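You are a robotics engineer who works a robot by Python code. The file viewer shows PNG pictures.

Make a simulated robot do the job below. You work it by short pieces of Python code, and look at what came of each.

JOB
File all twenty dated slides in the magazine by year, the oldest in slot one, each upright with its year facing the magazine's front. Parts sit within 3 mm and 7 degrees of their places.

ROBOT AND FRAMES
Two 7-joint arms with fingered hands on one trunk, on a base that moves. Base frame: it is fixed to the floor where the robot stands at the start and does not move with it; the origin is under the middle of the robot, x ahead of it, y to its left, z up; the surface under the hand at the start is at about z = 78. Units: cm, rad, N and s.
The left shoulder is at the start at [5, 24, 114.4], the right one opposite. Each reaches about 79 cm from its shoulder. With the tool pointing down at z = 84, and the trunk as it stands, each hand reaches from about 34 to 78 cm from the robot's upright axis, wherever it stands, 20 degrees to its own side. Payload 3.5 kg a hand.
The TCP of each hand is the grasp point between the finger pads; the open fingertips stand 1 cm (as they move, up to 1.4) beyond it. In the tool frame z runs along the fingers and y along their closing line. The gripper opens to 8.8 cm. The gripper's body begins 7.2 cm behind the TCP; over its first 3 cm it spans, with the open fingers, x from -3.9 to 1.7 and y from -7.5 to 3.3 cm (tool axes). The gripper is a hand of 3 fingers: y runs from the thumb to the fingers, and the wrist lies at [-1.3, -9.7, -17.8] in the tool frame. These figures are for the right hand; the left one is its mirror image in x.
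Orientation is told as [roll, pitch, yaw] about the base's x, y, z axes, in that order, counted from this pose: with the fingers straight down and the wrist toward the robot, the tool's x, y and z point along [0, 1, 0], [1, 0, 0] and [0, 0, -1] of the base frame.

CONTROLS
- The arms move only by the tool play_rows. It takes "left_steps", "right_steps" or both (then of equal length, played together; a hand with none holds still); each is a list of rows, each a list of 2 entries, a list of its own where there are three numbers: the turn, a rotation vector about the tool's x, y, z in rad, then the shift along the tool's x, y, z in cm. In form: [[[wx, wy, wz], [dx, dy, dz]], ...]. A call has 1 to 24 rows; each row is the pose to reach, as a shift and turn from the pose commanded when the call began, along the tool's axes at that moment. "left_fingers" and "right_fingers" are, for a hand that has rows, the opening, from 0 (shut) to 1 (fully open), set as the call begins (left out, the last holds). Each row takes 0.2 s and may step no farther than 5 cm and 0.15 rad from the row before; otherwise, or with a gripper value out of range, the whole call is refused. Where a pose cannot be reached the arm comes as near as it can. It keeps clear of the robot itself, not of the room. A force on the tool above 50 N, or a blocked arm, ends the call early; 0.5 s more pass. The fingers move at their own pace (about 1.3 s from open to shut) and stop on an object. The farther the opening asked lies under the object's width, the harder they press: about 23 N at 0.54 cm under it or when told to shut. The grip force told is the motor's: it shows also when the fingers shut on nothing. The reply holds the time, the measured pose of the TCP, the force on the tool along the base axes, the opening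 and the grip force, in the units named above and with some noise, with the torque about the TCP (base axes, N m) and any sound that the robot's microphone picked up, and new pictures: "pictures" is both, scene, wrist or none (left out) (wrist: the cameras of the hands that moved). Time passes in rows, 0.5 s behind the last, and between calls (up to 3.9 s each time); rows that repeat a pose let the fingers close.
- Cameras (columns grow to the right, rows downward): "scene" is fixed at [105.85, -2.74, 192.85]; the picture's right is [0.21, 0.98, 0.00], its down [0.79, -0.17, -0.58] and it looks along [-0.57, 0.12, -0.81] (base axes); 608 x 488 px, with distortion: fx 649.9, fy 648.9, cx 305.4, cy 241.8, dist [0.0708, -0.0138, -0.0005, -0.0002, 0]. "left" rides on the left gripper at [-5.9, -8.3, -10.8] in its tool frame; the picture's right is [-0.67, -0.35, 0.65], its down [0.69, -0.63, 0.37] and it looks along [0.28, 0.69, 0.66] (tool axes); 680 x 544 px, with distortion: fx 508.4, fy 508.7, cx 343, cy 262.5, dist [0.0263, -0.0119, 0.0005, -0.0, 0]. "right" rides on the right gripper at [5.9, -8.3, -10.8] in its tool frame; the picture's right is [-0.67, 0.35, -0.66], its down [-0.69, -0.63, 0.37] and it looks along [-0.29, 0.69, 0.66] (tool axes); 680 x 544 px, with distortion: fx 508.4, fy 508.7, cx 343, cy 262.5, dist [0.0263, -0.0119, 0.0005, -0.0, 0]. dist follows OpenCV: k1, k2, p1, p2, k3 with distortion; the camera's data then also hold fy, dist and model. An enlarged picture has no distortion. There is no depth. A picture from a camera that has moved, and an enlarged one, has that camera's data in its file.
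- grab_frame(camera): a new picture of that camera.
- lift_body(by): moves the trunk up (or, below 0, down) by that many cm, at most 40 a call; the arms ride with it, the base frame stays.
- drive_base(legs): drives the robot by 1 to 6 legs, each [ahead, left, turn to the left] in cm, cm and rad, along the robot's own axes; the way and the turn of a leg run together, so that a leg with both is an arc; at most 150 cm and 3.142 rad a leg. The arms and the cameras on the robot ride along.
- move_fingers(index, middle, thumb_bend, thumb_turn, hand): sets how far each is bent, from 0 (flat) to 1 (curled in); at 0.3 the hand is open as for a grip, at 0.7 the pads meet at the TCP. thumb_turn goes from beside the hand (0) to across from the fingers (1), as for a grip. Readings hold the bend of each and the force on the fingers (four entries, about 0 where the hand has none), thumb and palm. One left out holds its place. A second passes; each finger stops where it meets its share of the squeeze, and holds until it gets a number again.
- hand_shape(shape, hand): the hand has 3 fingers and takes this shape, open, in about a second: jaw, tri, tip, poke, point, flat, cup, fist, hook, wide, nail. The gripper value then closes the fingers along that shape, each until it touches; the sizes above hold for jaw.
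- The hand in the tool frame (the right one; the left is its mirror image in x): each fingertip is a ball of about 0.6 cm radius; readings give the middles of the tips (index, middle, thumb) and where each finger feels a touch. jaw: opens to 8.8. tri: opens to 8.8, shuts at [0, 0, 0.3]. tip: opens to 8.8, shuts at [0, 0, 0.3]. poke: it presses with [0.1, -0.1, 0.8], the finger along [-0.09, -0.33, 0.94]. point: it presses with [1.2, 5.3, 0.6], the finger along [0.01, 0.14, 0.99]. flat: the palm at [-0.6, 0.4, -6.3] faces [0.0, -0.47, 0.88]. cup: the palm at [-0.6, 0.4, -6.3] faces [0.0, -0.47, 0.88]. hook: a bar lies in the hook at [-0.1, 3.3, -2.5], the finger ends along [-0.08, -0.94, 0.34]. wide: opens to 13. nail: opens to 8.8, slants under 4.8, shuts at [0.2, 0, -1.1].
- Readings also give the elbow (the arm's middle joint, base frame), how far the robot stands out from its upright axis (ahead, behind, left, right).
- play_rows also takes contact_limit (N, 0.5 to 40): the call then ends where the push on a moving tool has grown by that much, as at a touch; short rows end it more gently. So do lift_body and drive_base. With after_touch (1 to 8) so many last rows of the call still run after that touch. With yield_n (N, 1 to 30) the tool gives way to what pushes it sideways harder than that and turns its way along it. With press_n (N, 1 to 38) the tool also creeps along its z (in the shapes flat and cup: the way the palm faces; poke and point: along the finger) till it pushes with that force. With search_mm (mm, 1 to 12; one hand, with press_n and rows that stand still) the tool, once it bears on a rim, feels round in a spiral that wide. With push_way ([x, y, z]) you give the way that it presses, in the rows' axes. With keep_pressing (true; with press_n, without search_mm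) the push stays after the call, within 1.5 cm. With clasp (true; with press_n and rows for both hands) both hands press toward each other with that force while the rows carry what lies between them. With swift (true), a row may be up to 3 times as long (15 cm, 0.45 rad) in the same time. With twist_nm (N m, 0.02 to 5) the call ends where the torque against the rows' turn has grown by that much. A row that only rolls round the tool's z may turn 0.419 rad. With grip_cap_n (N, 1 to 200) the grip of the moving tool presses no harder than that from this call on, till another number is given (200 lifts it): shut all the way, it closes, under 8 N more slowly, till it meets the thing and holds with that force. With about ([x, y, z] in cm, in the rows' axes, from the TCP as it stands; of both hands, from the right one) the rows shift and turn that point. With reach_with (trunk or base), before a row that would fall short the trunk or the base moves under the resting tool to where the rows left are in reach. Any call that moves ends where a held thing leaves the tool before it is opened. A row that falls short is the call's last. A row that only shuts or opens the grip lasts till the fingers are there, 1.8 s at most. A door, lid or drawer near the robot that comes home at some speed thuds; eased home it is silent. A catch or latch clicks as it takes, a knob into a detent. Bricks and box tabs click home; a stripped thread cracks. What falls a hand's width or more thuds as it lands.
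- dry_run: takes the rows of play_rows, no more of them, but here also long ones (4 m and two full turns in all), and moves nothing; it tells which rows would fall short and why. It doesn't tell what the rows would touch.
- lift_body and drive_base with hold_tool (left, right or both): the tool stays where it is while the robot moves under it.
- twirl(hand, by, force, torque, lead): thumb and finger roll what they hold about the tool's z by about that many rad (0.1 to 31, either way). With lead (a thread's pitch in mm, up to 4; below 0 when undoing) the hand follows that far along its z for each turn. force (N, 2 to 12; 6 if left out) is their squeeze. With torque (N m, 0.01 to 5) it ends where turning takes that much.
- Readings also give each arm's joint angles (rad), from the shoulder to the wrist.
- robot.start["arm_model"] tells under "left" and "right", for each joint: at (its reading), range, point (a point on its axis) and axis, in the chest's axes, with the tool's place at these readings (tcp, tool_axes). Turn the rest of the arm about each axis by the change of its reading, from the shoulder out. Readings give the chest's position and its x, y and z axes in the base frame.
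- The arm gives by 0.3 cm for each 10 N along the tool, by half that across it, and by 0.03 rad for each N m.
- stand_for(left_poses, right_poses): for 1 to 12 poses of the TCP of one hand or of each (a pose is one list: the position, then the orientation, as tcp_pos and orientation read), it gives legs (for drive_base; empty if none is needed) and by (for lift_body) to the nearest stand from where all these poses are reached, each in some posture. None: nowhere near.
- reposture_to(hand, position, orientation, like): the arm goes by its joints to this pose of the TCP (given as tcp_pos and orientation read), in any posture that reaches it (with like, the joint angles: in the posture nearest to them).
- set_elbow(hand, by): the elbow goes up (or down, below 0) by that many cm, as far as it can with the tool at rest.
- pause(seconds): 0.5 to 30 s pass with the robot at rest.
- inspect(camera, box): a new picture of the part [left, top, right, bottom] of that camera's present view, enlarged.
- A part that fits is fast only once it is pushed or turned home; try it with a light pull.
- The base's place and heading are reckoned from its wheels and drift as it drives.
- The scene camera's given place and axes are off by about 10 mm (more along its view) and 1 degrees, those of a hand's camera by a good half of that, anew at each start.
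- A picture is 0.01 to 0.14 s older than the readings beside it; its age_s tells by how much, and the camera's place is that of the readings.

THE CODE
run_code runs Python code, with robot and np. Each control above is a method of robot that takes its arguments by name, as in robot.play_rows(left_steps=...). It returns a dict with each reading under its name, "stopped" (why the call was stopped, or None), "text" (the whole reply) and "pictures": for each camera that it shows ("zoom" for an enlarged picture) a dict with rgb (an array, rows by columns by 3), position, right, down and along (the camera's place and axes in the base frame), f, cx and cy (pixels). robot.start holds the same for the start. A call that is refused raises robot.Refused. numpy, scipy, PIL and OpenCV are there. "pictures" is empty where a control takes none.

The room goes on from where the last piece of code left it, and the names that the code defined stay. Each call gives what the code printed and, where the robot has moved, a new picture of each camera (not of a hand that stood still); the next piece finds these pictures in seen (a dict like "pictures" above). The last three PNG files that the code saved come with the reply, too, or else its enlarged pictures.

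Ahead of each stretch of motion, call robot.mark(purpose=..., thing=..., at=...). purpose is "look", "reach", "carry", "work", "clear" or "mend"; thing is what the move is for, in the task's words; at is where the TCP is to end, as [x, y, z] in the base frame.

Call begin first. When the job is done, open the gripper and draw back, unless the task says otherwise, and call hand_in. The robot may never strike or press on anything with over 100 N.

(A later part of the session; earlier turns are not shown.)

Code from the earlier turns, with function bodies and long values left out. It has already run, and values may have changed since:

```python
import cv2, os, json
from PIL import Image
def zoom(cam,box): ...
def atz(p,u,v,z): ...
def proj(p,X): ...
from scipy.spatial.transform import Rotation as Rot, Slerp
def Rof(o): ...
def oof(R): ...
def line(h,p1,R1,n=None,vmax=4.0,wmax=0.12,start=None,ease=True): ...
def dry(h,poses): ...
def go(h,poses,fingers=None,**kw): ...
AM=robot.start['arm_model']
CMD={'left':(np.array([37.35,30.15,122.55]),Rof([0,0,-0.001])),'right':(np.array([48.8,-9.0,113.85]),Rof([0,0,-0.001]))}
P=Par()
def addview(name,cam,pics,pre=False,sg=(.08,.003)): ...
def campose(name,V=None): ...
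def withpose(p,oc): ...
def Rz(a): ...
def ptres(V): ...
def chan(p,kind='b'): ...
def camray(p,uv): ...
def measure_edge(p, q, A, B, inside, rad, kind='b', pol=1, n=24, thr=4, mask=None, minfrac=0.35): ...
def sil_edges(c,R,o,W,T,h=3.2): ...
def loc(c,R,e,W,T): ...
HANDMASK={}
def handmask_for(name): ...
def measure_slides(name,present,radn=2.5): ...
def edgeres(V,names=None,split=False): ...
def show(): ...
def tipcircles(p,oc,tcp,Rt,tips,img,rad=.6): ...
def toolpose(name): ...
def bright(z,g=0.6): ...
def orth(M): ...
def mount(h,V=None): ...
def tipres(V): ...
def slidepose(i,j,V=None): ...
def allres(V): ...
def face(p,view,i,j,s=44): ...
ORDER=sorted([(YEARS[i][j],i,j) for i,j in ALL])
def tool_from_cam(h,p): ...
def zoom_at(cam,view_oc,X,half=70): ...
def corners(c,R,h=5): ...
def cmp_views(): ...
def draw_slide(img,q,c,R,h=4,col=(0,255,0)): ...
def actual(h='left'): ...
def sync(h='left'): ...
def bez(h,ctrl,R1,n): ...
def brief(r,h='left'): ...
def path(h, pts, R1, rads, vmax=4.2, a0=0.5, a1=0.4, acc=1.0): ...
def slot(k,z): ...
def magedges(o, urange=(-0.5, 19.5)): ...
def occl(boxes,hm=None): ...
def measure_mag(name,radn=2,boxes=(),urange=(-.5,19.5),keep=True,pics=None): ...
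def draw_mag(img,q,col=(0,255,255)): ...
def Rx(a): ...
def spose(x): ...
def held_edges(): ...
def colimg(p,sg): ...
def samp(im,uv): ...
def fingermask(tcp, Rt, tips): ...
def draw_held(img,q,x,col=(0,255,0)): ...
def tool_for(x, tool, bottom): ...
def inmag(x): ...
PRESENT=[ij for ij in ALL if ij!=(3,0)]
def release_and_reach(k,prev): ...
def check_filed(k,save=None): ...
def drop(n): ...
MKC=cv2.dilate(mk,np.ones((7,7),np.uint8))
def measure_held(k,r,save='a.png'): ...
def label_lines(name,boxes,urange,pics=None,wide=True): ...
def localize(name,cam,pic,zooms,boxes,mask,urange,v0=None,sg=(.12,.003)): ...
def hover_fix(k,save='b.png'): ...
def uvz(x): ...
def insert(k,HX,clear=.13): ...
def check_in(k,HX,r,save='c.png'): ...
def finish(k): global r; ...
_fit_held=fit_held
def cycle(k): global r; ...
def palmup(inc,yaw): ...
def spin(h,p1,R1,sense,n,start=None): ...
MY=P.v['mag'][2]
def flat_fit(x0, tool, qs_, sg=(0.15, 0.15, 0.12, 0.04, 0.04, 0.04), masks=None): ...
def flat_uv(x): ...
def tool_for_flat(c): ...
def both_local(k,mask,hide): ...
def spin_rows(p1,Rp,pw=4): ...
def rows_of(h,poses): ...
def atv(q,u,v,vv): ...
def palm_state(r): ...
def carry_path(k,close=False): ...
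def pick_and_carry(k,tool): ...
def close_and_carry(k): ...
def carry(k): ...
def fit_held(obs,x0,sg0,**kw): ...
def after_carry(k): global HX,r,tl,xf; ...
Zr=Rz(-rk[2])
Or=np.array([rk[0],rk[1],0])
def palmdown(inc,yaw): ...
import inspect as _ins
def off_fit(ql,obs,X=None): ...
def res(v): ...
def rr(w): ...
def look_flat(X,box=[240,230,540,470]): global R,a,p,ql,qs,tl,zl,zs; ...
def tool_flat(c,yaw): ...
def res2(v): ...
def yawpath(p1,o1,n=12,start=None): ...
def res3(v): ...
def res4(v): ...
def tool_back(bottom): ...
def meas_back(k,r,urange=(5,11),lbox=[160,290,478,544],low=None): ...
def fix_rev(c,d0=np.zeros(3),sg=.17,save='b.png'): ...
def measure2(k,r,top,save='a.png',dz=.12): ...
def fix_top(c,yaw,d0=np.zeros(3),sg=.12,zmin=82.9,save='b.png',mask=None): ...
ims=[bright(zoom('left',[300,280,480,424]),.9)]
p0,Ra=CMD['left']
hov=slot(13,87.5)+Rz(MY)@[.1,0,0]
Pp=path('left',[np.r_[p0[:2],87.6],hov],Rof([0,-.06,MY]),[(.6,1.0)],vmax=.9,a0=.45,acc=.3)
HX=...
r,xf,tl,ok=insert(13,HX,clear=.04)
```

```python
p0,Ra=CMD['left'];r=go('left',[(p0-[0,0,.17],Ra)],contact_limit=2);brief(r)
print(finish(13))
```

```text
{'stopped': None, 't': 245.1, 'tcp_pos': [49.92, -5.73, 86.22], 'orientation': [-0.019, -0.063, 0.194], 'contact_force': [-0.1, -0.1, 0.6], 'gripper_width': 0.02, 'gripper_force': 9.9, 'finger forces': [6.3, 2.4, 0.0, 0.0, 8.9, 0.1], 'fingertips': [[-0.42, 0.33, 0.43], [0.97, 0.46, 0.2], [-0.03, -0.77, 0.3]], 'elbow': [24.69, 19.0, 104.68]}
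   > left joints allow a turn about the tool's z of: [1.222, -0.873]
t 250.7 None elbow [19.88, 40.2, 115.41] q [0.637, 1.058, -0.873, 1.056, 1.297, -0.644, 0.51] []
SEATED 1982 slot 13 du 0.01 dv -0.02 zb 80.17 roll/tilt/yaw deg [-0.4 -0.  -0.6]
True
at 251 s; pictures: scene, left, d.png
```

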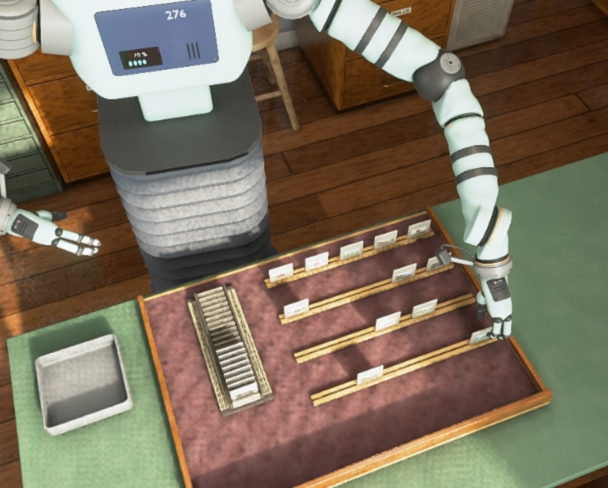

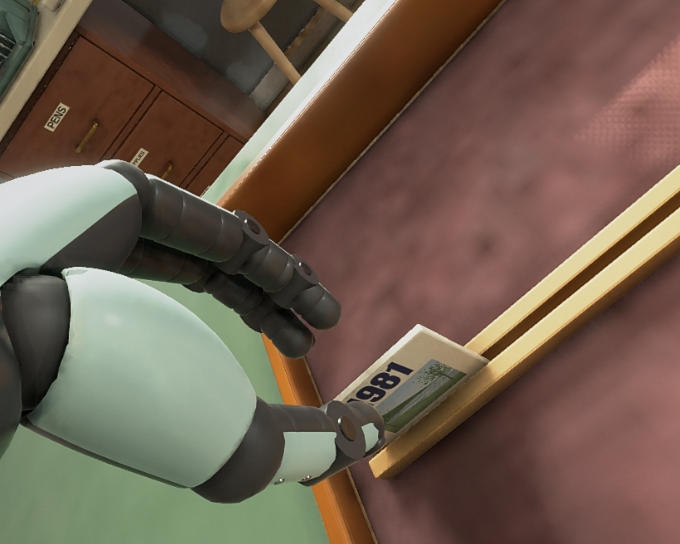

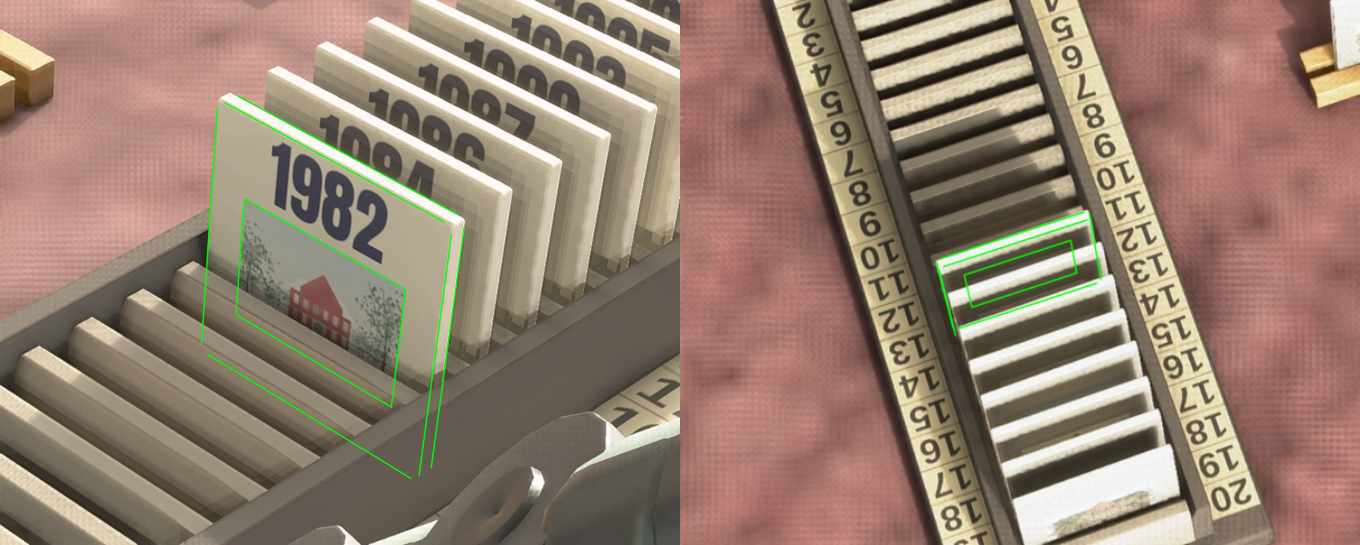

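```python
def held_left(r,top,zmin=0,save=None,x0=None):
    # slide in the hand, from the hand camera alone; its mid-plane passes through the pinch
    a,R,p=actual();addview('La','left',[p],sg=(.06,.003));HANDMASK['La']=MKC;a,R=toolpose('La')
    zl=zoom('left',[275,280,555,504]);hm=handmask_for('La');ql=withpose(zl,campose('La'));tips=np.array(r['left_fingertips']);o=oof(R)
    pin=(tips[2]+.66*tips[0]+.34*tips[1])/2;pin[1]+=.03;Pw=a+R@pin;dy=(tips[0,1]-tips[1,1])/(tips[1,0]-tips[0,0])
    pr=lambda xs,Rs:(np.einsum('ni,ni->n',Pw-xs[:,:3],Rs[:,:,0])/.06)**2
    F=[]
    for s,(tilt,tz) in enumerate(((.01,0),(.07,0),(.07,.35))):
        x0=np.r_[a+R@[0,pin[1]+tilt*(.25-top-tz),top+tz],0,o[1]+tilt,o[2]+.5*dy]
        F.append(_fit_held([(zl,ql,lambda q,X:hm(q,X)|(X[:,2]<zmin))],x0,[.08,.1,.18,.025,.05,.05],prior=pr,seed=s,N=600,it=10))
    x,sc=max(F,key=lambda f:f[1]);im=bright(zl,.85);draw_held(im,ql,x);drop('La')
    t=R.T@(x[:3]-a);print('  held: top in tool',t,'roll/tilt/yaw',(x[3:]-[0,o[1],o[2]]).round(3),[(round(f[1]),round((R.T@(f[0][:3]-a))[2],2)) for f in F])
    return t,x[3:]-[0,o[1],o[2]],cv2.resize(im,(510,408),interpolation=cv2.INTER_AREA)
def pick2(k):
    global r,PK
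    yr,i,j=ORDER[k-1];c,Rs=slidepose(i,j);yw=P.v['rack'][2];Rg=Rof([0,0,yw])
    tool=fix_top(c,yw,sg=.15,zmin=80.45)
    if np.abs(Rs.T@(tool[0]-c)-[.1,0,2.2]).max()>.6:print('hover off');return False
    CMD['left']=tool;g=c+Rs@[.14,0,-.42]
    robot.mark(purpose='reach',thing=f'slide {yr}',at=g.tolist())
    d0=tool[0]-actual()[0];r=go('left',line('left',g,Rg,n=3))
    if r['stopped']:return False
    tl=fix_top(c,yw,d0,sg=.1,zmin=80.45);d=Rs.T@(tl[0]-c)
    if not(-.66<d[2]<-.25 and -.06<d[0]<.36 and abs(d[1])<.4): print('grasp pose off',d);CMD['left']=tl;return False
    return pinch2(k,d[2])
def pinch2(k,depth):
    global r,PK
    yr,i,j=ORDER[k-1]
    r=go('left',[CMD['left']]*2,fingers=0.0,grip_cap_n=10);f=r['left_finger forces'];print('closed',f,r['left_fingertips'],r.get('left_mean force'))
    if r['stopped'] or min(f[0],f[1])<.5 or f[4]<4:print('grip not confirmed');return False
    t0,e0,i0=held_left(r,depth,80.45)
    robot.mark(purpose='carry',thing=f'slide {yr} to slot {k}',at=slot(k,86.3).tolist())
    p0,Ra=CMD['left'];r=go('left',[(p0+[0,0,h],Ra) for h in (.3,.72,1.15)],contact_limit=3);f=r['left_finger forces'];print('lifted',f,r['left_contact_force'])
    t1,e1,i1=held_left(r,depth,80.45);Image.fromarray(np.hstack([i0,i1])).save('c.png');PK=(t1,e1)
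    return not r['stopped'] and min(f[0],f[1])>.5 and f[4]>4 and t1[2]<-.2 and t1[2]-t0[2]<.22
print(pick2(12))
```

```text
d [-0.233 -0.002 -0.121] [([-0.25, -0.01, -0.1], 249), ([-0.23, -0.0, -0.12], 296), ([-0.25, -0.02, -0.1], 251)] tcp-slide [-0.092 -0.061  1.724]
d [-0.151  0.008 -0.093] [([-0.16, 0.0, -0.08], 213), ([-0.15, 0.01, -0.09], 214), ([-0.18, -0.01, -0.06], 209)] tcp-slide [ 0.141 -0.104 -0.47 ]
closed [10.1, 1.2, 0.1, 0.0, 11.2, 0.0] [[-0.34, 0.34, 0.44], [0.9, 0.5, 0.29], [-0.07, -0.69, 0.32]] [0.3, 0.03, 0.18]
  held: top in tool [ 0.129 -0.121 -0.42 ] roll/tilt/yaw [-0.005  0.012 -0.014] [(200, np.float64(-0.44)), (201, np.float64(-0.42)), (200, np.float64(-0.39))]
lifted [7.8, 2.9, 0.0, 0.0, 10.9, 0.1] [-0.1, 0.2, -0.4]
  held: top in tool [ 0.122 -0.114 -0.452] roll/tilt/yaw [-0.009  0.033 -0.198] [(375, np.float64(-0.45)), (324, np.float64(-0.44)), (298, np.float64(-0.42))]
True
at 254 s; pictures: scene, left, b.png, c.png
```

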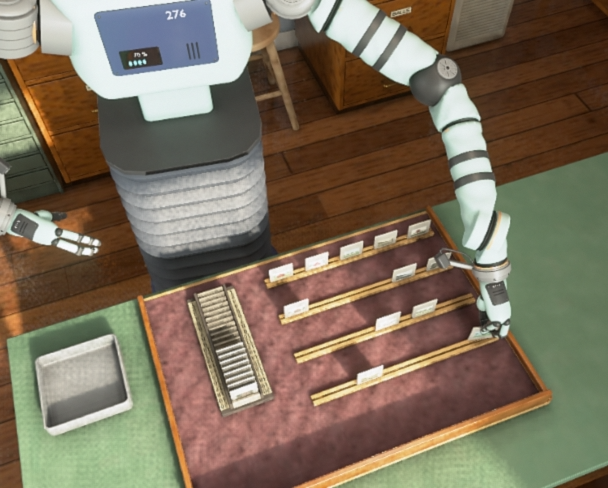

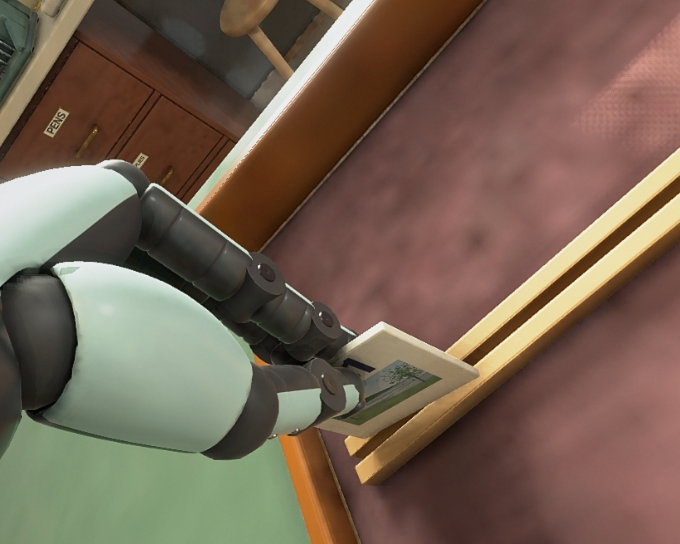

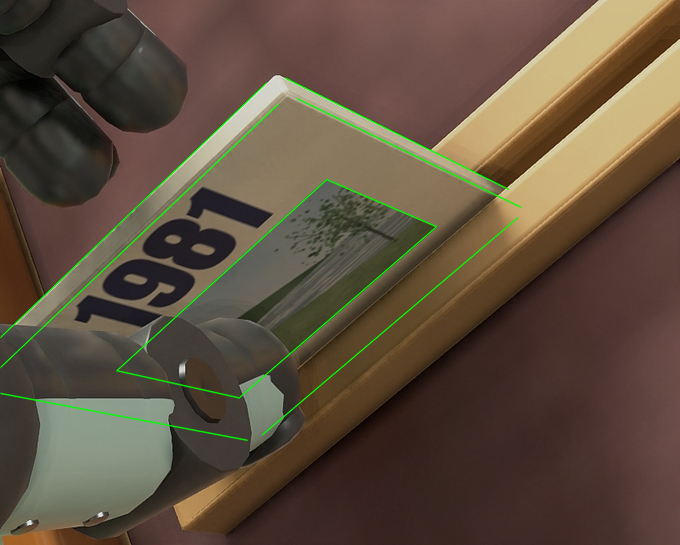

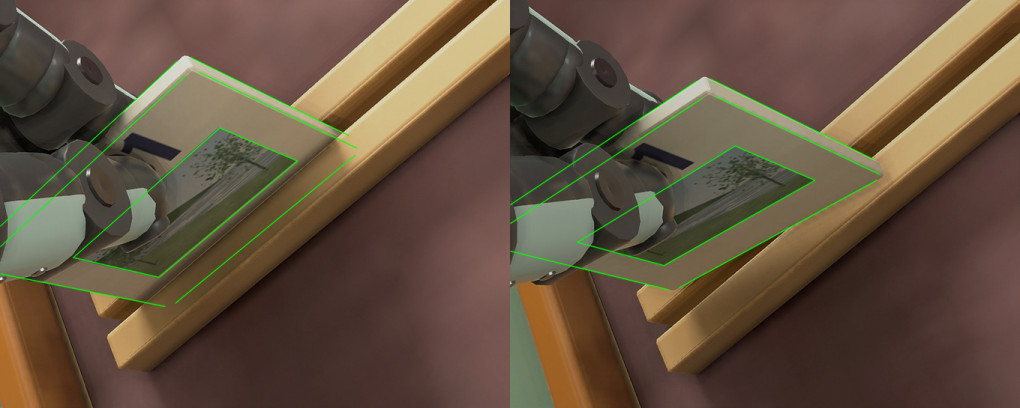

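```python
def carry2(k):
    global r,HX
    yr,i,j=ORDER[k-1];t,e=PK;a,R,p=actual();CMD['left']=(a,CMD['left'][1]);Zm=Rz(MY)
    o=oof(R);Rsl=Rot.from_euler('xyz',e+[0,o[1],o[2]]).as_matrix();R1=Zm@Rsl.T@R
    hov=slot(k,88.1)-R1@t+Zm@[0,.05,0];zc=90.5-t[2]*0+.3;via=np.r_[(hov+Zm@[-.8,0,0])[:2],zc]
    Pp=path('left',[np.r_[a[:2],zc],via,hov],R1,[(2.6,4.0),(2.5,1.5)],vmax=3.6,a0=.5,acc=.7)
    if len(Pp)>24:Pp=path('left',[np.r_[a[:2],zc],via,hov],R1,[(2.6,4.0),(2.5,1.5)],vmax=4.2,a0=.5,acc=.9)
    tx=dry('left',Pp)
    if 'every row' not in tx: print(tx);return False
    r=go('left',Pp);PRESENT.remove((i,j));f=r['left_finger forces']
    print('carried',len(Pp),'rows',f,'elbow',r['left_elbow'],'q',r['left_joint angles'],[l for l in r['text'].split('\n') if 'sound' in l or 'reach' in l or 'hear' in l])
    if r['stopped'] or min(f[0],f[1])<.4 or f[4]<4:return False
    HX=measure2(k,r,t[2]-.05);x,(a,Rt),tips=HX;tt=Rt.T@(x[:3]-a);b,ee=uvz(x)
    return bool(abs(tt[0])<.55 and abs(tt[1])<.45 and -.85<tt[2]<.1 and np.abs(ee).max()<8 and abs(b[0]-(k-1)*1.202)<1.0)
print(carry2(12))
```

```text
carried 20 rows [8.5, 2.6, 0.0, 0.0, 11.1, 0.1] elbow [25.63, 17.99, 105.79] q [0.764, 0.222, -1.049, 1.503, 0.689, -1.951, 2.143] []
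edges (29, 12, 0.65) (14, 0, 0.77) vL [-0.125 -0.151 -0.133  0.007 -0.001  0.003] top in tool [ 0.09  -0.165 -0.607]
   841 slot 12 du -0.31 dv -0.04 zb 83.24 roll/tilt/yaw deg [0.8 0.5 0.6]
   840 slot 12 du -0.31 dv -0.04 zb 83.24 roll/tilt/yaw deg [0.7 0.7 0.5]
   839 slot 12 du -0.31 dv -0.04 zb 83.24 roll/tilt/yaw deg [0.7 0.8 0.5]
   835 slot 12 du -0.31 dv -0.04 zb 83.24 roll/tilt/yaw deg [0.7 0.7 0.5]
True
at 260 s; pictures: scene, left, a.png
```

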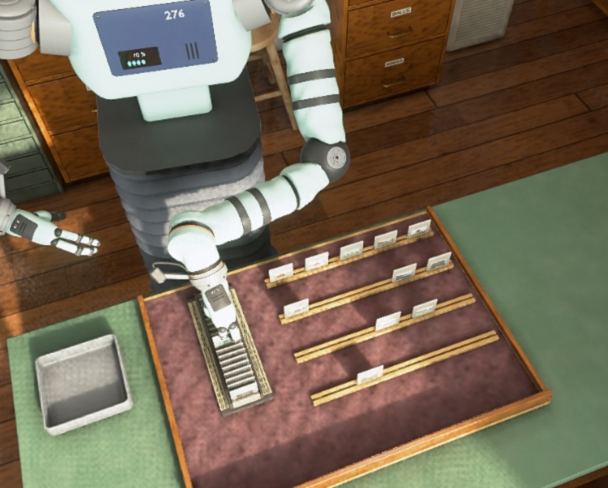

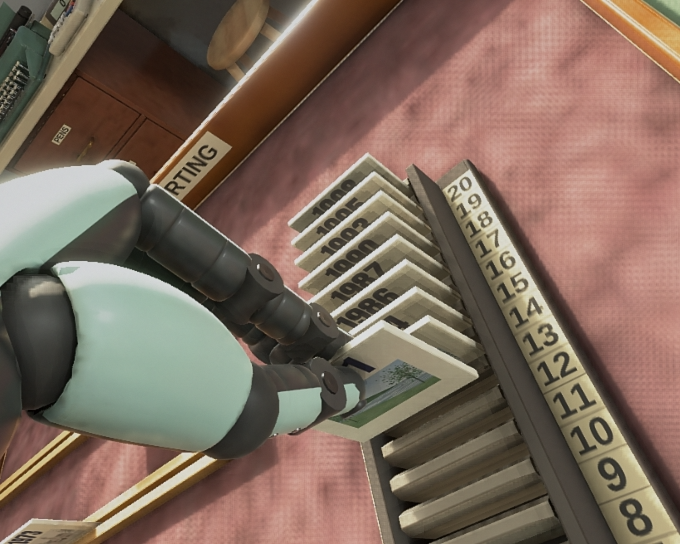

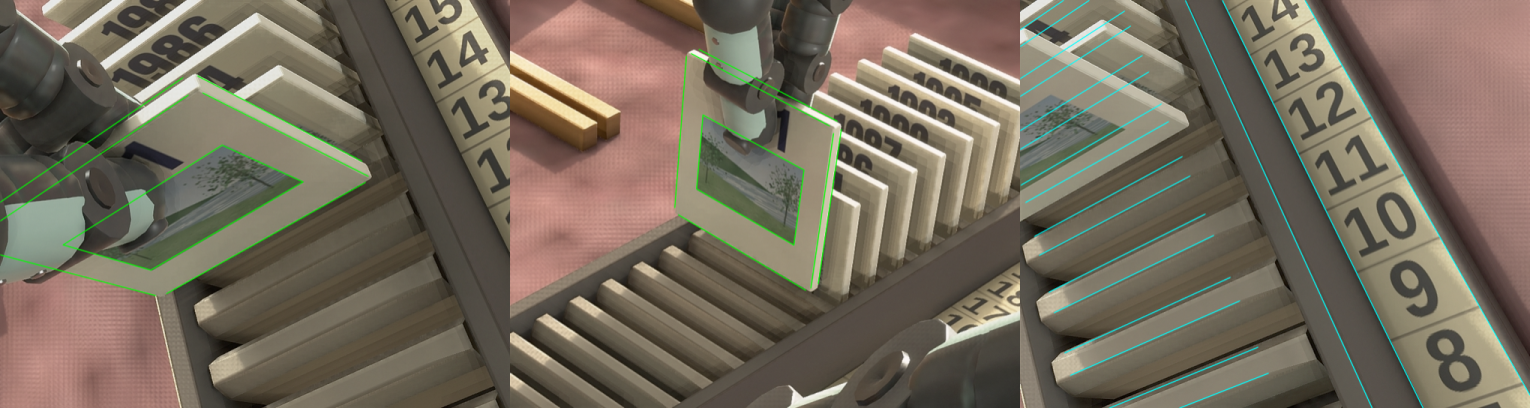

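```python
def put2(k):
    global r,xf,tl
    r,xf,tl,ok=insert(k,HX,clear=0.0);b,e=uvz(xf)
    if r['stopped'] or abs(b[0]-(k-1)*1.202)>.17 or abs(b[1])>.16 or b[2]>81.95 or np.abs(e).max()>2.5:print('insert check failed');return False
    return finish(k)
print(put2(12))
```

```text
aim bottom z 81.7 force [-0.4, 0.5, -0.6] [8.2, 2.6, 0.0, 0.0, 10.6, 0.0]
(27, 11, 0.45) (14, 0, 0.65) rigid: slot 12 du -0.10 dv 0.05 zb 81.62 roll/tilt/yaw deg [-0.3 -0.  -0. ] 
   fit: slot 12 du -0.10 dv -0.03 zb 81.61 roll/tilt/yaw deg [-1.   0.4 -0.3]
t 264.7 None elbow [16.12, 34.26, 105.79] q [0.419, 0.756, -1.155, 2.22, 0.602, -1.908, 2.115] []
SEATED 1981 slot 12 du 0.03 dv -0.04 zb 80.18 roll/tilt/yaw deg [-0.4 -0.4 -0.5]
True
at 265 s; pictures: scene, left, c.png, d.png
```

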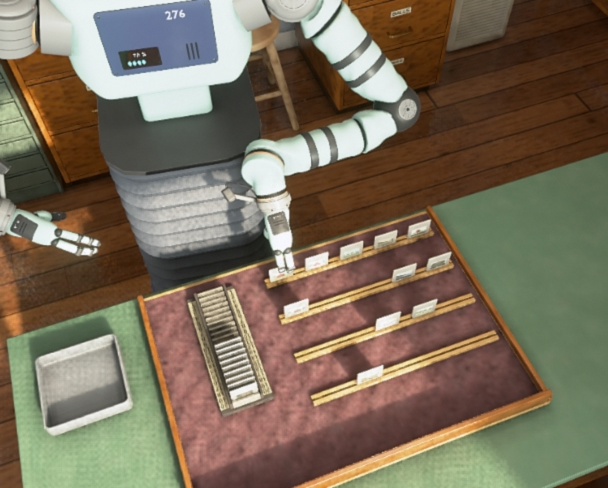

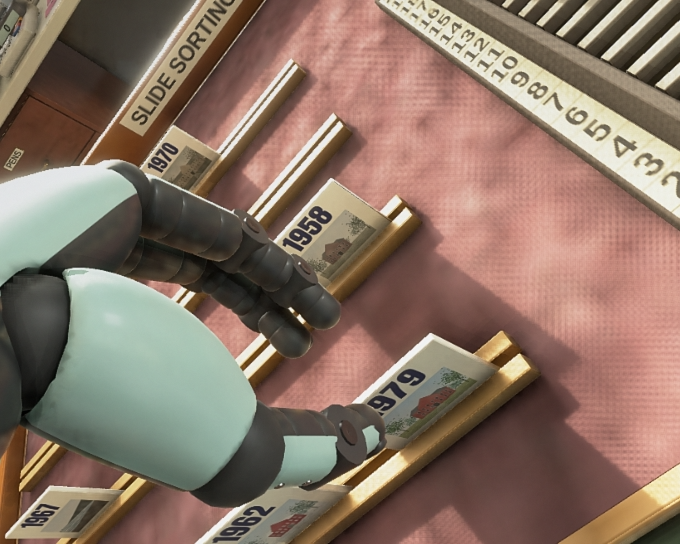

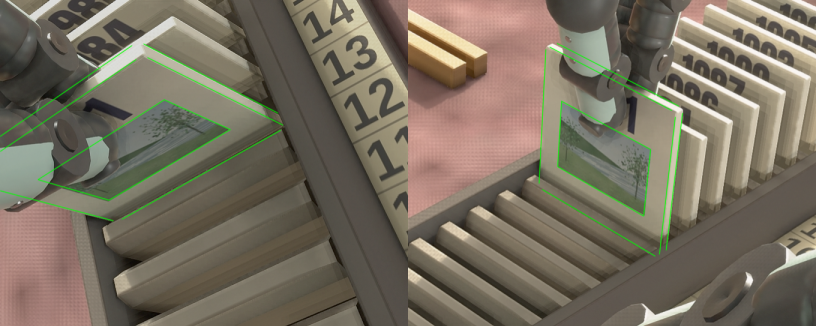

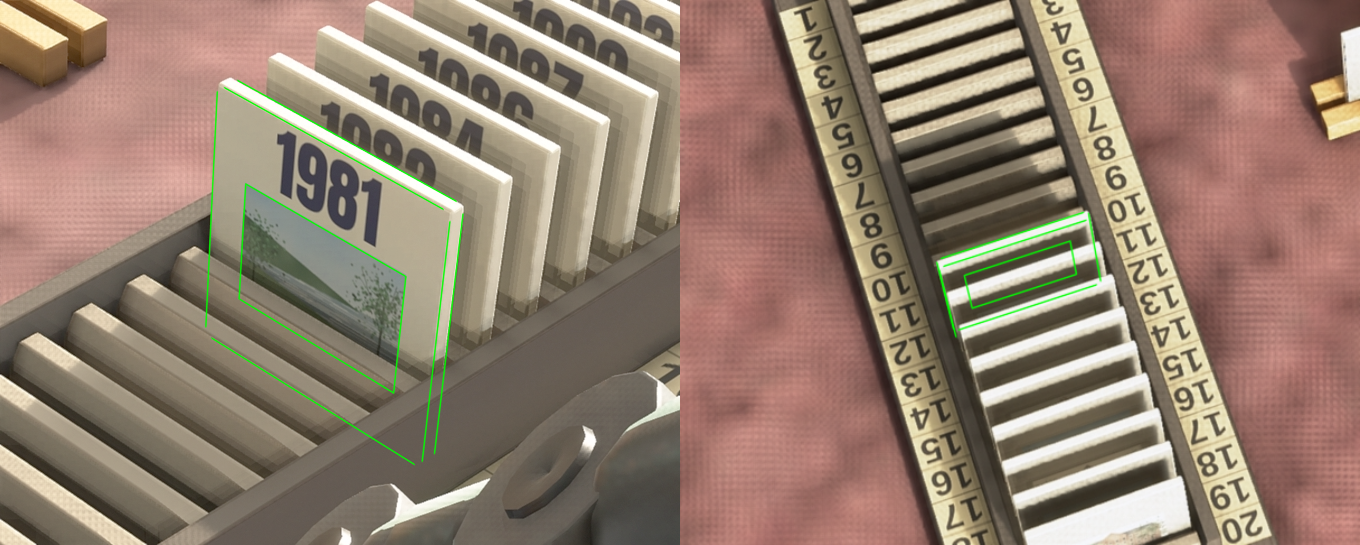

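```python
ok=pick2(11);print(ok)
```

```text
d [-0.131 -0.09  -0.053] [([-0.13, -0.09, -0.06], 255), ([-0.13, -0.09, -0.06], 252), ([-0.13, -0.09, -0.05], 256)] tcp-slide [-0.002 -0.113  2.391]
d [-0.14  -0.071 -0.023] [([-0.14, -0.07, -0.02], 218), ([-0.13, -0.06, -0.04], 217), ([-0.15, -0.08, -0.0], 217)] tcp-slide [ 0.065  0.011 -0.497]
closed [6.5, 2.3, 0.0, 0.1, 8.5, 0.1] [[-0.48, 0.52, 0.39], [0.88, 0.53, 0.27], [0.04, -0.61, 0.2]] [0.11, -0.07, 0.13]
  held: top in tool [ 0.011  0.004 -0.461] roll/tilt/yaw [-0.005  0.023 -0.012] [(199, np.float64(-0.46)), (190, np.float64(-0.45)), (184, np.float64(-0.43))]
lifted [6.5, 3.0, 0.0, 0.1, 9.6, 0.0] [0.1, -0.2, 0.6]
  held: top in tool [ 0.004  0.017 -0.511] roll/tilt/yaw [ 0.006  0.075 -0.045] [(302, np.float64(-0.52)), (303, np.float64(-0.51)), (303, np.float64(-0.49))]
True
at 269 s; pictures: scene, left, b.png, c.png
```

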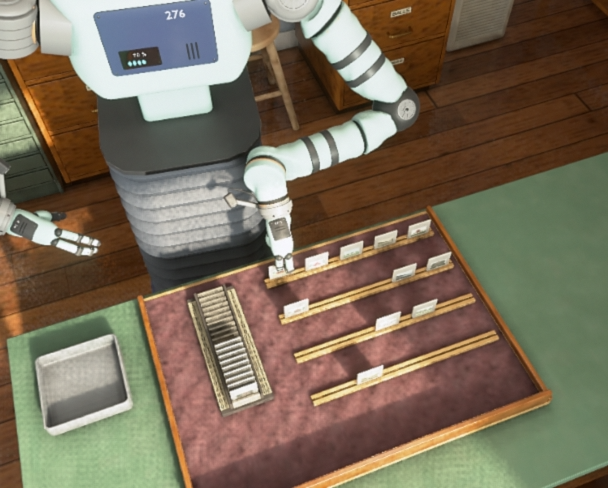

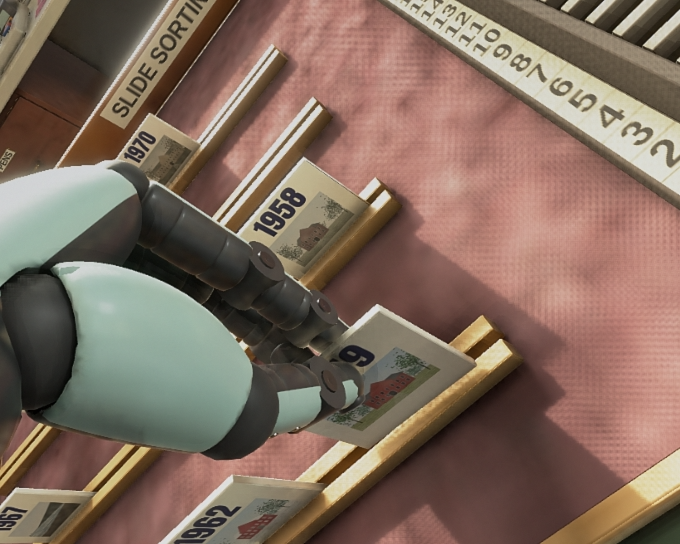

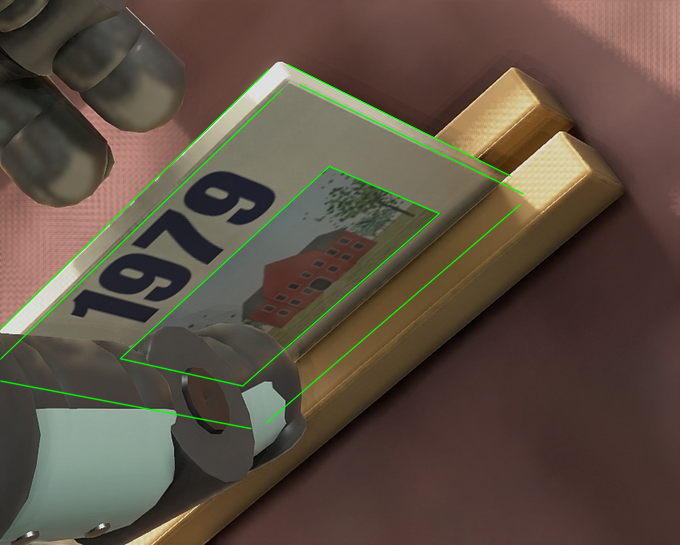

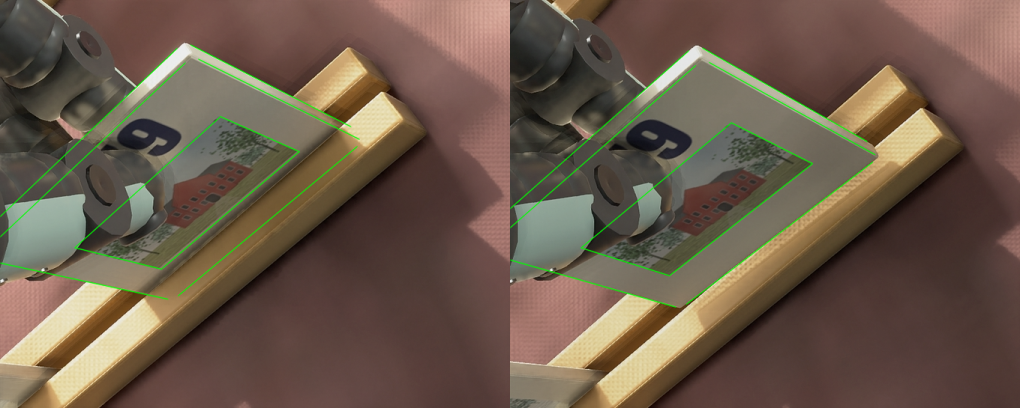

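```python
src=_ins.getsource(carry2).replace("Zm@[0,.05,0]","Zm@[.15,.08,-.05]");exec(src)
ok=carry2(11);print(ok)
if ok: print(put2(11))
```

```text
carried 12 rows [6.2, 3.1, 0.0, 0.0, 9.4, 0.1] elbow [25.8, 20.42, 106.03] q [0.764, 0.302, -1.127, 1.604, 0.644, -1.836, 2.053] []
edges (33, 12, 0.75) (14, 0, 0.52) vL [-0.078 -0.164 -0.061  0.008 -0.002 -0.001] top in tool [-0.018 -0.065 -0.6  ]
   808 slot 11 du 0.03 dv -0.08 zb 83.18 roll/tilt/yaw deg [-0.1 -0.2 -0.5]
   808 slot 11 du 0.03 dv -0.08 zb 83.19 roll/tilt/yaw deg [-0.1 -0.2 -0.5]
   807 slot 11 du 0.03 dv -0.08 zb 83.19 roll/tilt/yaw deg [-0.1 -0.1 -0.5]
   806 slot 11 du 0.03 dv -0.08 zb 83.18 roll/tilt/yaw deg [-0.1 -0.1 -0.5]
True
aim bottom z 81.74 force [-0.2, 0.6, -1.0] [6.1, 3.3, 0.1, 0.1, 9.4, 0.1]
(32, 11, 0.84) (12, 0, 0.74) rigid: slot 11 du 0.01 dv -0.06 zb 81.77 roll/tilt/yaw deg [ 0.2 -0.1 -0.1] 
   fit: slot 11 du -0.04 dv -0.05 zb 81.74 roll/tilt/yaw deg [ 0.2  0.7 -0.5]
t 278.4 None elbow [8.66, 46.3, 124.26] q [0.288, 1.536, -1.04, 1.848, 0.459, -0.532, 1.578] []
SEATED 1979 slot 11 du -0.01 dv 0.01 zb 80.19 roll/tilt/yaw deg [-0.4 -0.2 -0.9]
True
at 278 s; pictures: scene, left, a.png, c.png, d.png
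```

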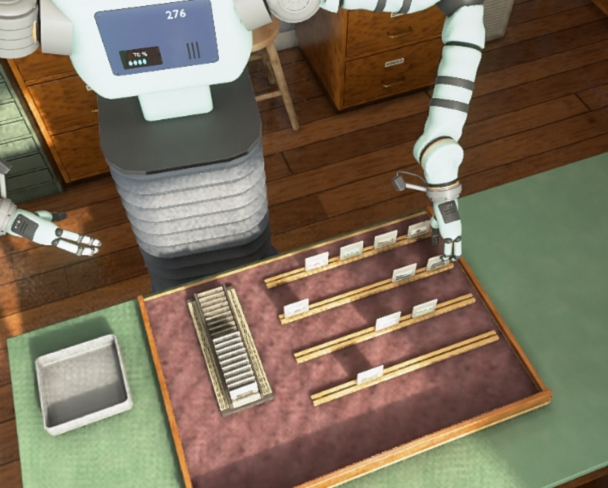

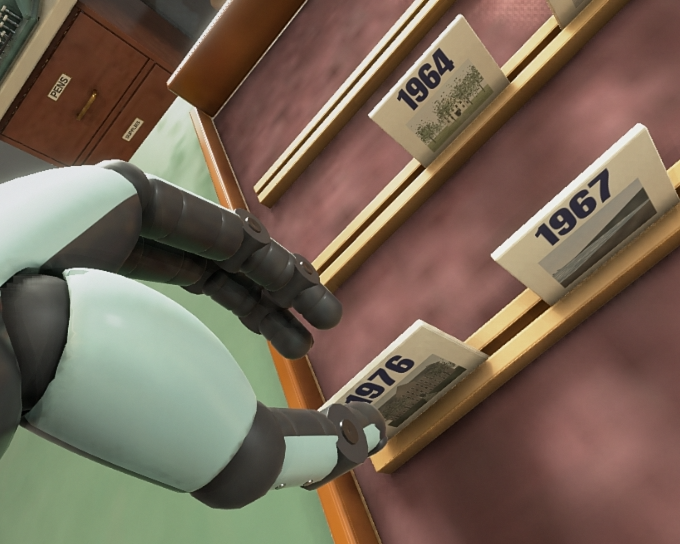

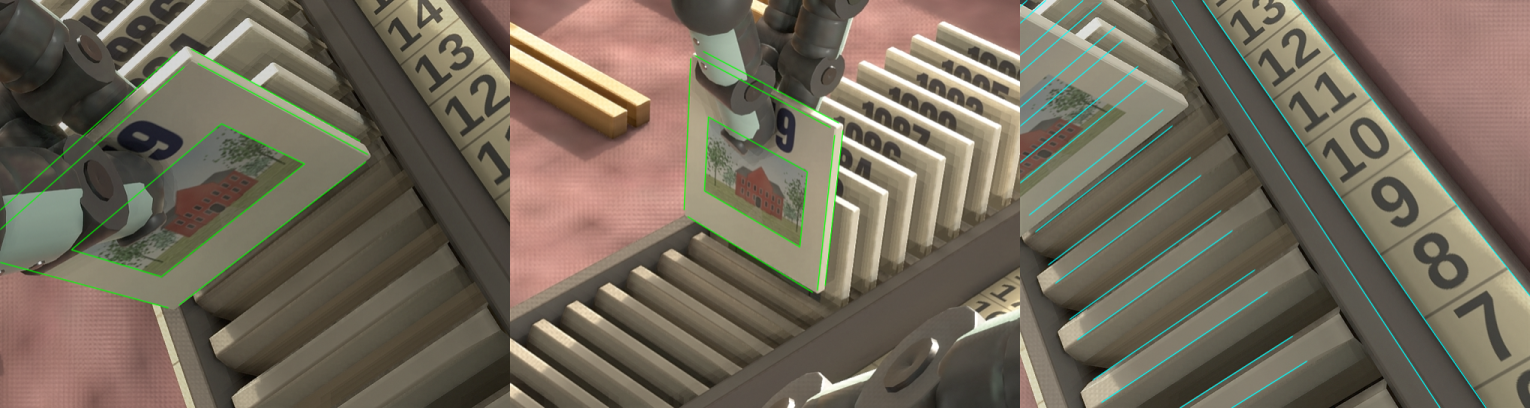

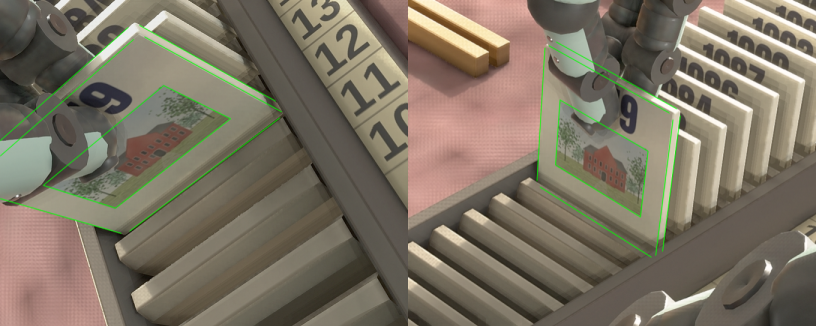

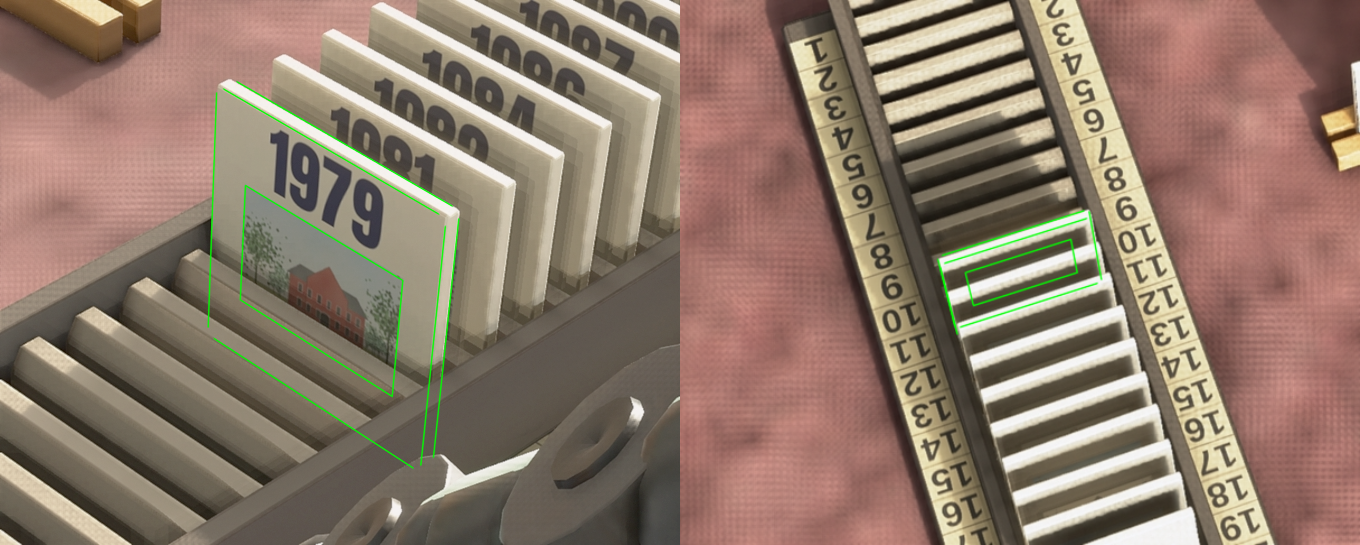

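```python
print(np.round(AM['left']['range'],2).tolist())
c,Rs=slidepose(1,4);Rg=Rof([0,0,P.v['rack'][2]]);g=c+[0,0,-.42];sync()
Pp=[(g,Rg),(g+[0,0,1.15],Rg),(g+[0,0,7],Rg)]+line('left',slot(10,90.8),Rof([0,-.07,MY+.1]),n=8,start=(g+[0,0,7],Rg))+[(slot(10,86.2),Rof([0,-.07,MY+.1]))]
print(dry('left',Pp))
```

```text
[[-1.15, 2.97], [-0.4, 2.57], [-2.57, 2.57], [0.03, 2.51], [-2.86, 2.86], [-2.86, 2.86], [-3.0, 3.0]]
every row is in reach
left fingertips at the last pose, as now bent (base frame): [[47.9, -6.2, 86.0], [47.5, -4.8, 86.0], [44.0, -6.7, 85.8]]
at 278 s; pictures: scene
```

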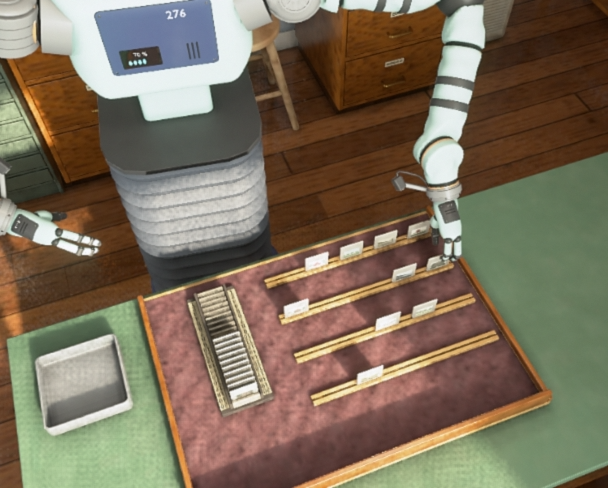

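```python
ok=pick2(10);print(ok,r['left_joint angles'],r['left_elbow'])
```

```text
d [-0.256  0.011 -0.05 ] [([-0.25, 0.02, -0.06], 238), ([-0.24, 0.02, -0.08], 234), ([-0.26, 0.01, -0.05], 240)] tcp-slide [-0.365 -0.036  1.964]
d [-0.274 -0.006 -0.03 ] [([-0.27, -0.01, -0.03], 212), ([-0.26, 0.0, -0.04], 210), ([-0.29, -0.01, -0.01], 210)] tcp-slide [ 0.096 -0.032 -0.338]
closed [7.4, 3.9, 0.0, 0.1, 11.0, 0.0] [[-0.45, 0.09, 0.3], [0.92, 0.08, 0.43], [-0.01, -1.03, 0.34]] [0.07, -0.15, 0.21]
  held: top in tool [ 0.011 -0.447 -0.347] roll/tilt/yaw [-0.007 -0.057 -0.001] [(219, np.float64(-0.35)), (211, np.float64(-0.3)), (209, np.float64(-0.27))]
lifted [7.1, 3.7, 0.0, 0.0, 10.9, 0.0] [0.0, -0.8, 0.4]
  held: top in tool [ 0.022 -0.429 -0.345] roll/tilt/yaw [-0.021 -0.027 -0.007] [(336, np.float64(-0.34)), (332, np.float64(-0.34)), (329, np.float64(-0.32))]
True [0.284, 1.494, -1.035, 1.805, 0.435, -0.524, 1.562] [9.06, 46.14, 123.16]
at 283 s; pictures: scene, left, b.png, c.png
```

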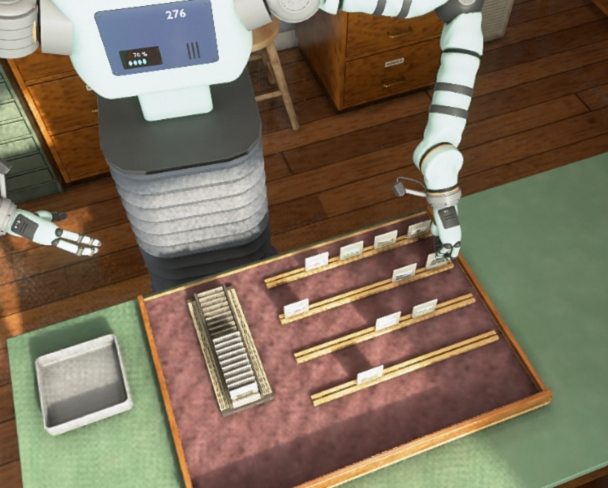

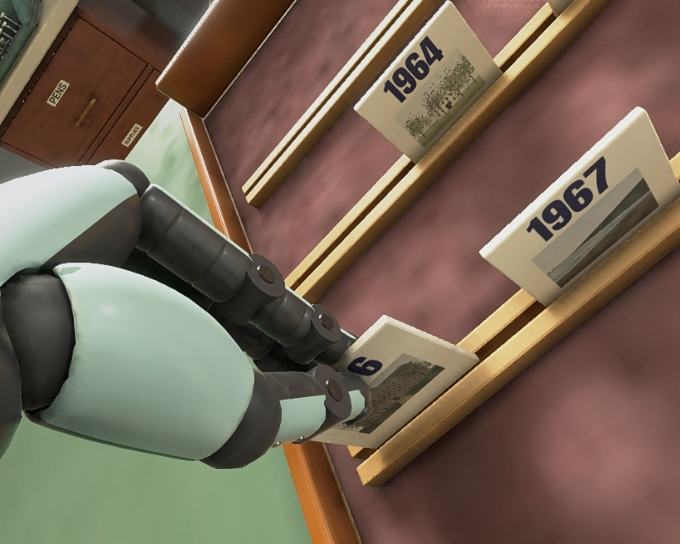

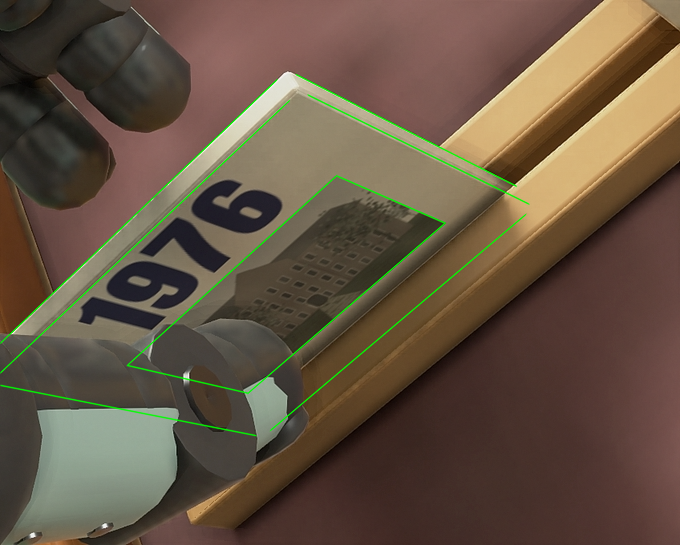

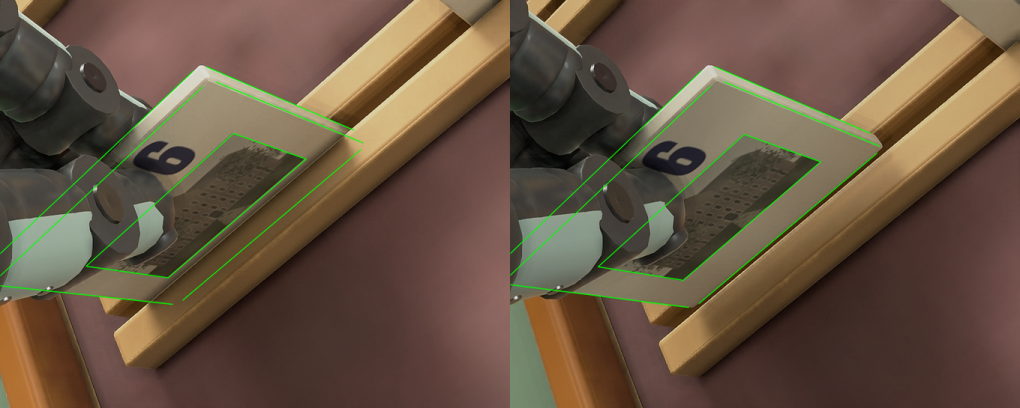

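```python
src=src.replace("abs(tt[1])<.45","abs(tt[1])<.65");exec(src)
t2,e2,_=held_left(r,-.35,80.45)
if t2[2]<-.25:
    ok=carry2(10);print(ok)
    if ok: print(put2(10))
```

```text
held: top in tool [ 0.022 -0.429 -0.345] roll/tilt/yaw [-0.021 -0.027 -0.007] [(337, np.float64(-0.35)), (333, np.float64(-0.34)), (330, np.float64(-0.31))]
carried 20 rows [0.1, 0.0, 0.1, 0.0, 0.1, 0.1] elbow [27.7, 20.79, 108.46] q [0.859, 0.344, -1.197, 1.611, 0.831, -1.838, 2.077] []
False
at 288 s; pictures: scene, left, 864_zoom.png
```

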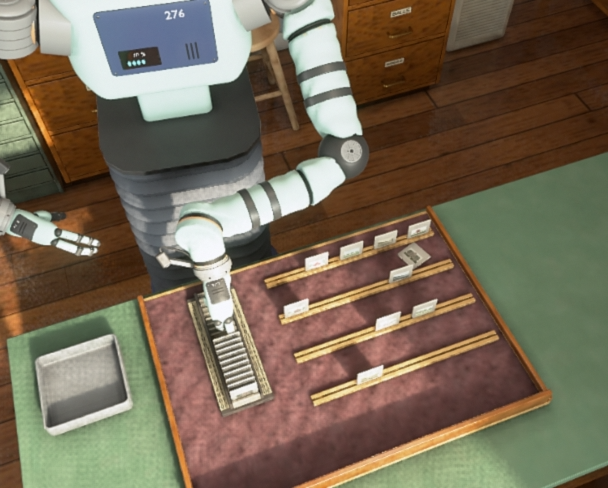

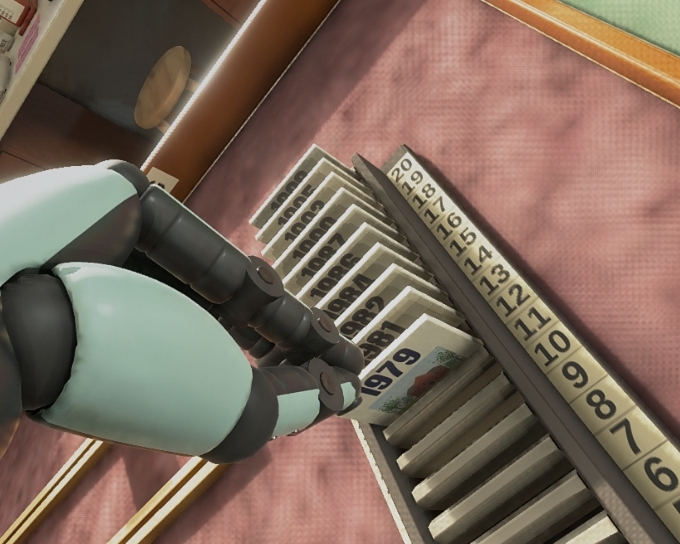

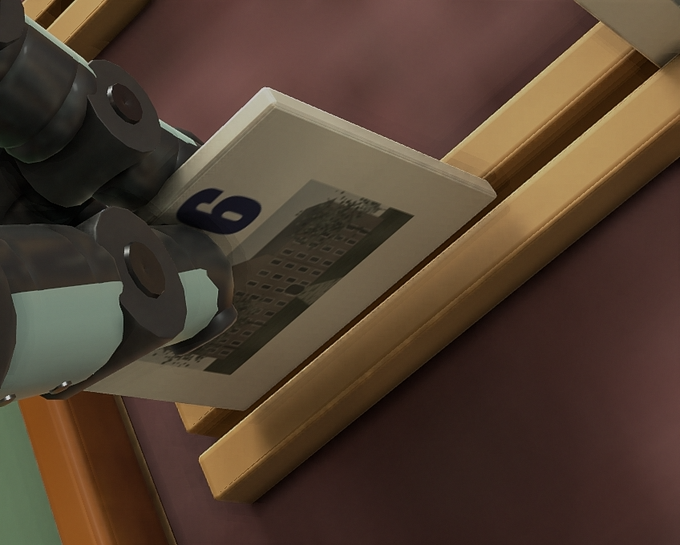

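```python
print(r['text'][:900])
X=atz(withpose(seen['scene'],campose('sc')),414,255,79.5);print(X,Zr@(X-Or))
zs=zoom_at('scene',campose('sc'),[X+[5,7,0],X+[-5,-7,5],X+[5,-7,0],X+[-5,7,5]]);qs=withpose(zs,campose('sc'));im=zs['rgb'].copy()
for (i,j) in PRESENT:
    c,Rs=slidepose(i,j)
    cv2.polylines(im,[(proj(qs,[c+Rs@[.15,y,z] for y,z in ((-2.5,-4),(-2.5,0),(2.5,0),(2.5,-4))])*16).astype(np.int32)],False,(0,255,0),1,cv2.LINE_AA,4)
Image.fromarray(cv2.resize(im,None,fx=1.7,fy=1.7,interpolation=cv2.INTER_CUBIC)).save('a.png')
zr=zoom('right',[40,45,180,157]);Image.fromarray(bright(zr,.8)).save('b.png');print(PRESENT)
```

```text
t: 287.9
left_tcp_pos: [46.48, -5.98, 87.86]
left_orientation: [0.023, 0.018, 0.152]
left_contact_force: [-0.3, -0.4, -0.5]
left_ft_torque: [0.05, 0.01, 0.0]
left_gripper_width: 0.0
left_gripper_force: 9.5
left_shape: jaw
left_bend: [0.71, 0.72, 0.7, 1.0]
left_finger forces: [0.1, 0.0, 0.1, 0.0, 0.1, 0.1]
left_fingertips: [[-0.37, -0.1, 0.22], [0.88, -0.07, 0.21], [0.14, -0.58, 0.22]]
left_joint angles: [0.859, 0.344, -1.197, 1.611, 0.831, -1.838, 2.077]
left_elbow: [27.7, 20.79, 108.46]
right_tcp_pos: [26.71, -28.66, 98.2]
right_orientation: [0.754, -0.006, 0.599]
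right_contact_force: [0.4, -0.1, -1.1]
right_ft_torque: [-0.02, -0.03, 0.02]
right_gripper_width: 8.77
right_gripper_force: 0.1
right_shape: jaw
right_bend: [0.3, 0.3, 0.3, 0.97]
right_finger forces: [0.0, 0.1, 0.0, 0.0, 0.1, 0.0]
right_fingertips: [[0.5, 4.84, 0.22], [-0.94, 4.97, 0.28], [0.0, -5.0, 0.07]]
right_joint angles:
[33.517 35.772 79.5  ] [ 4.29  28.436 79.5  ]
[(0, 1), (0, 2), (0, 3), (0, 4), (1, 0), (1, 3), (2, 2), (2, 3), (3, 1)]
at 288 s; pictures: a.png, b.png
```

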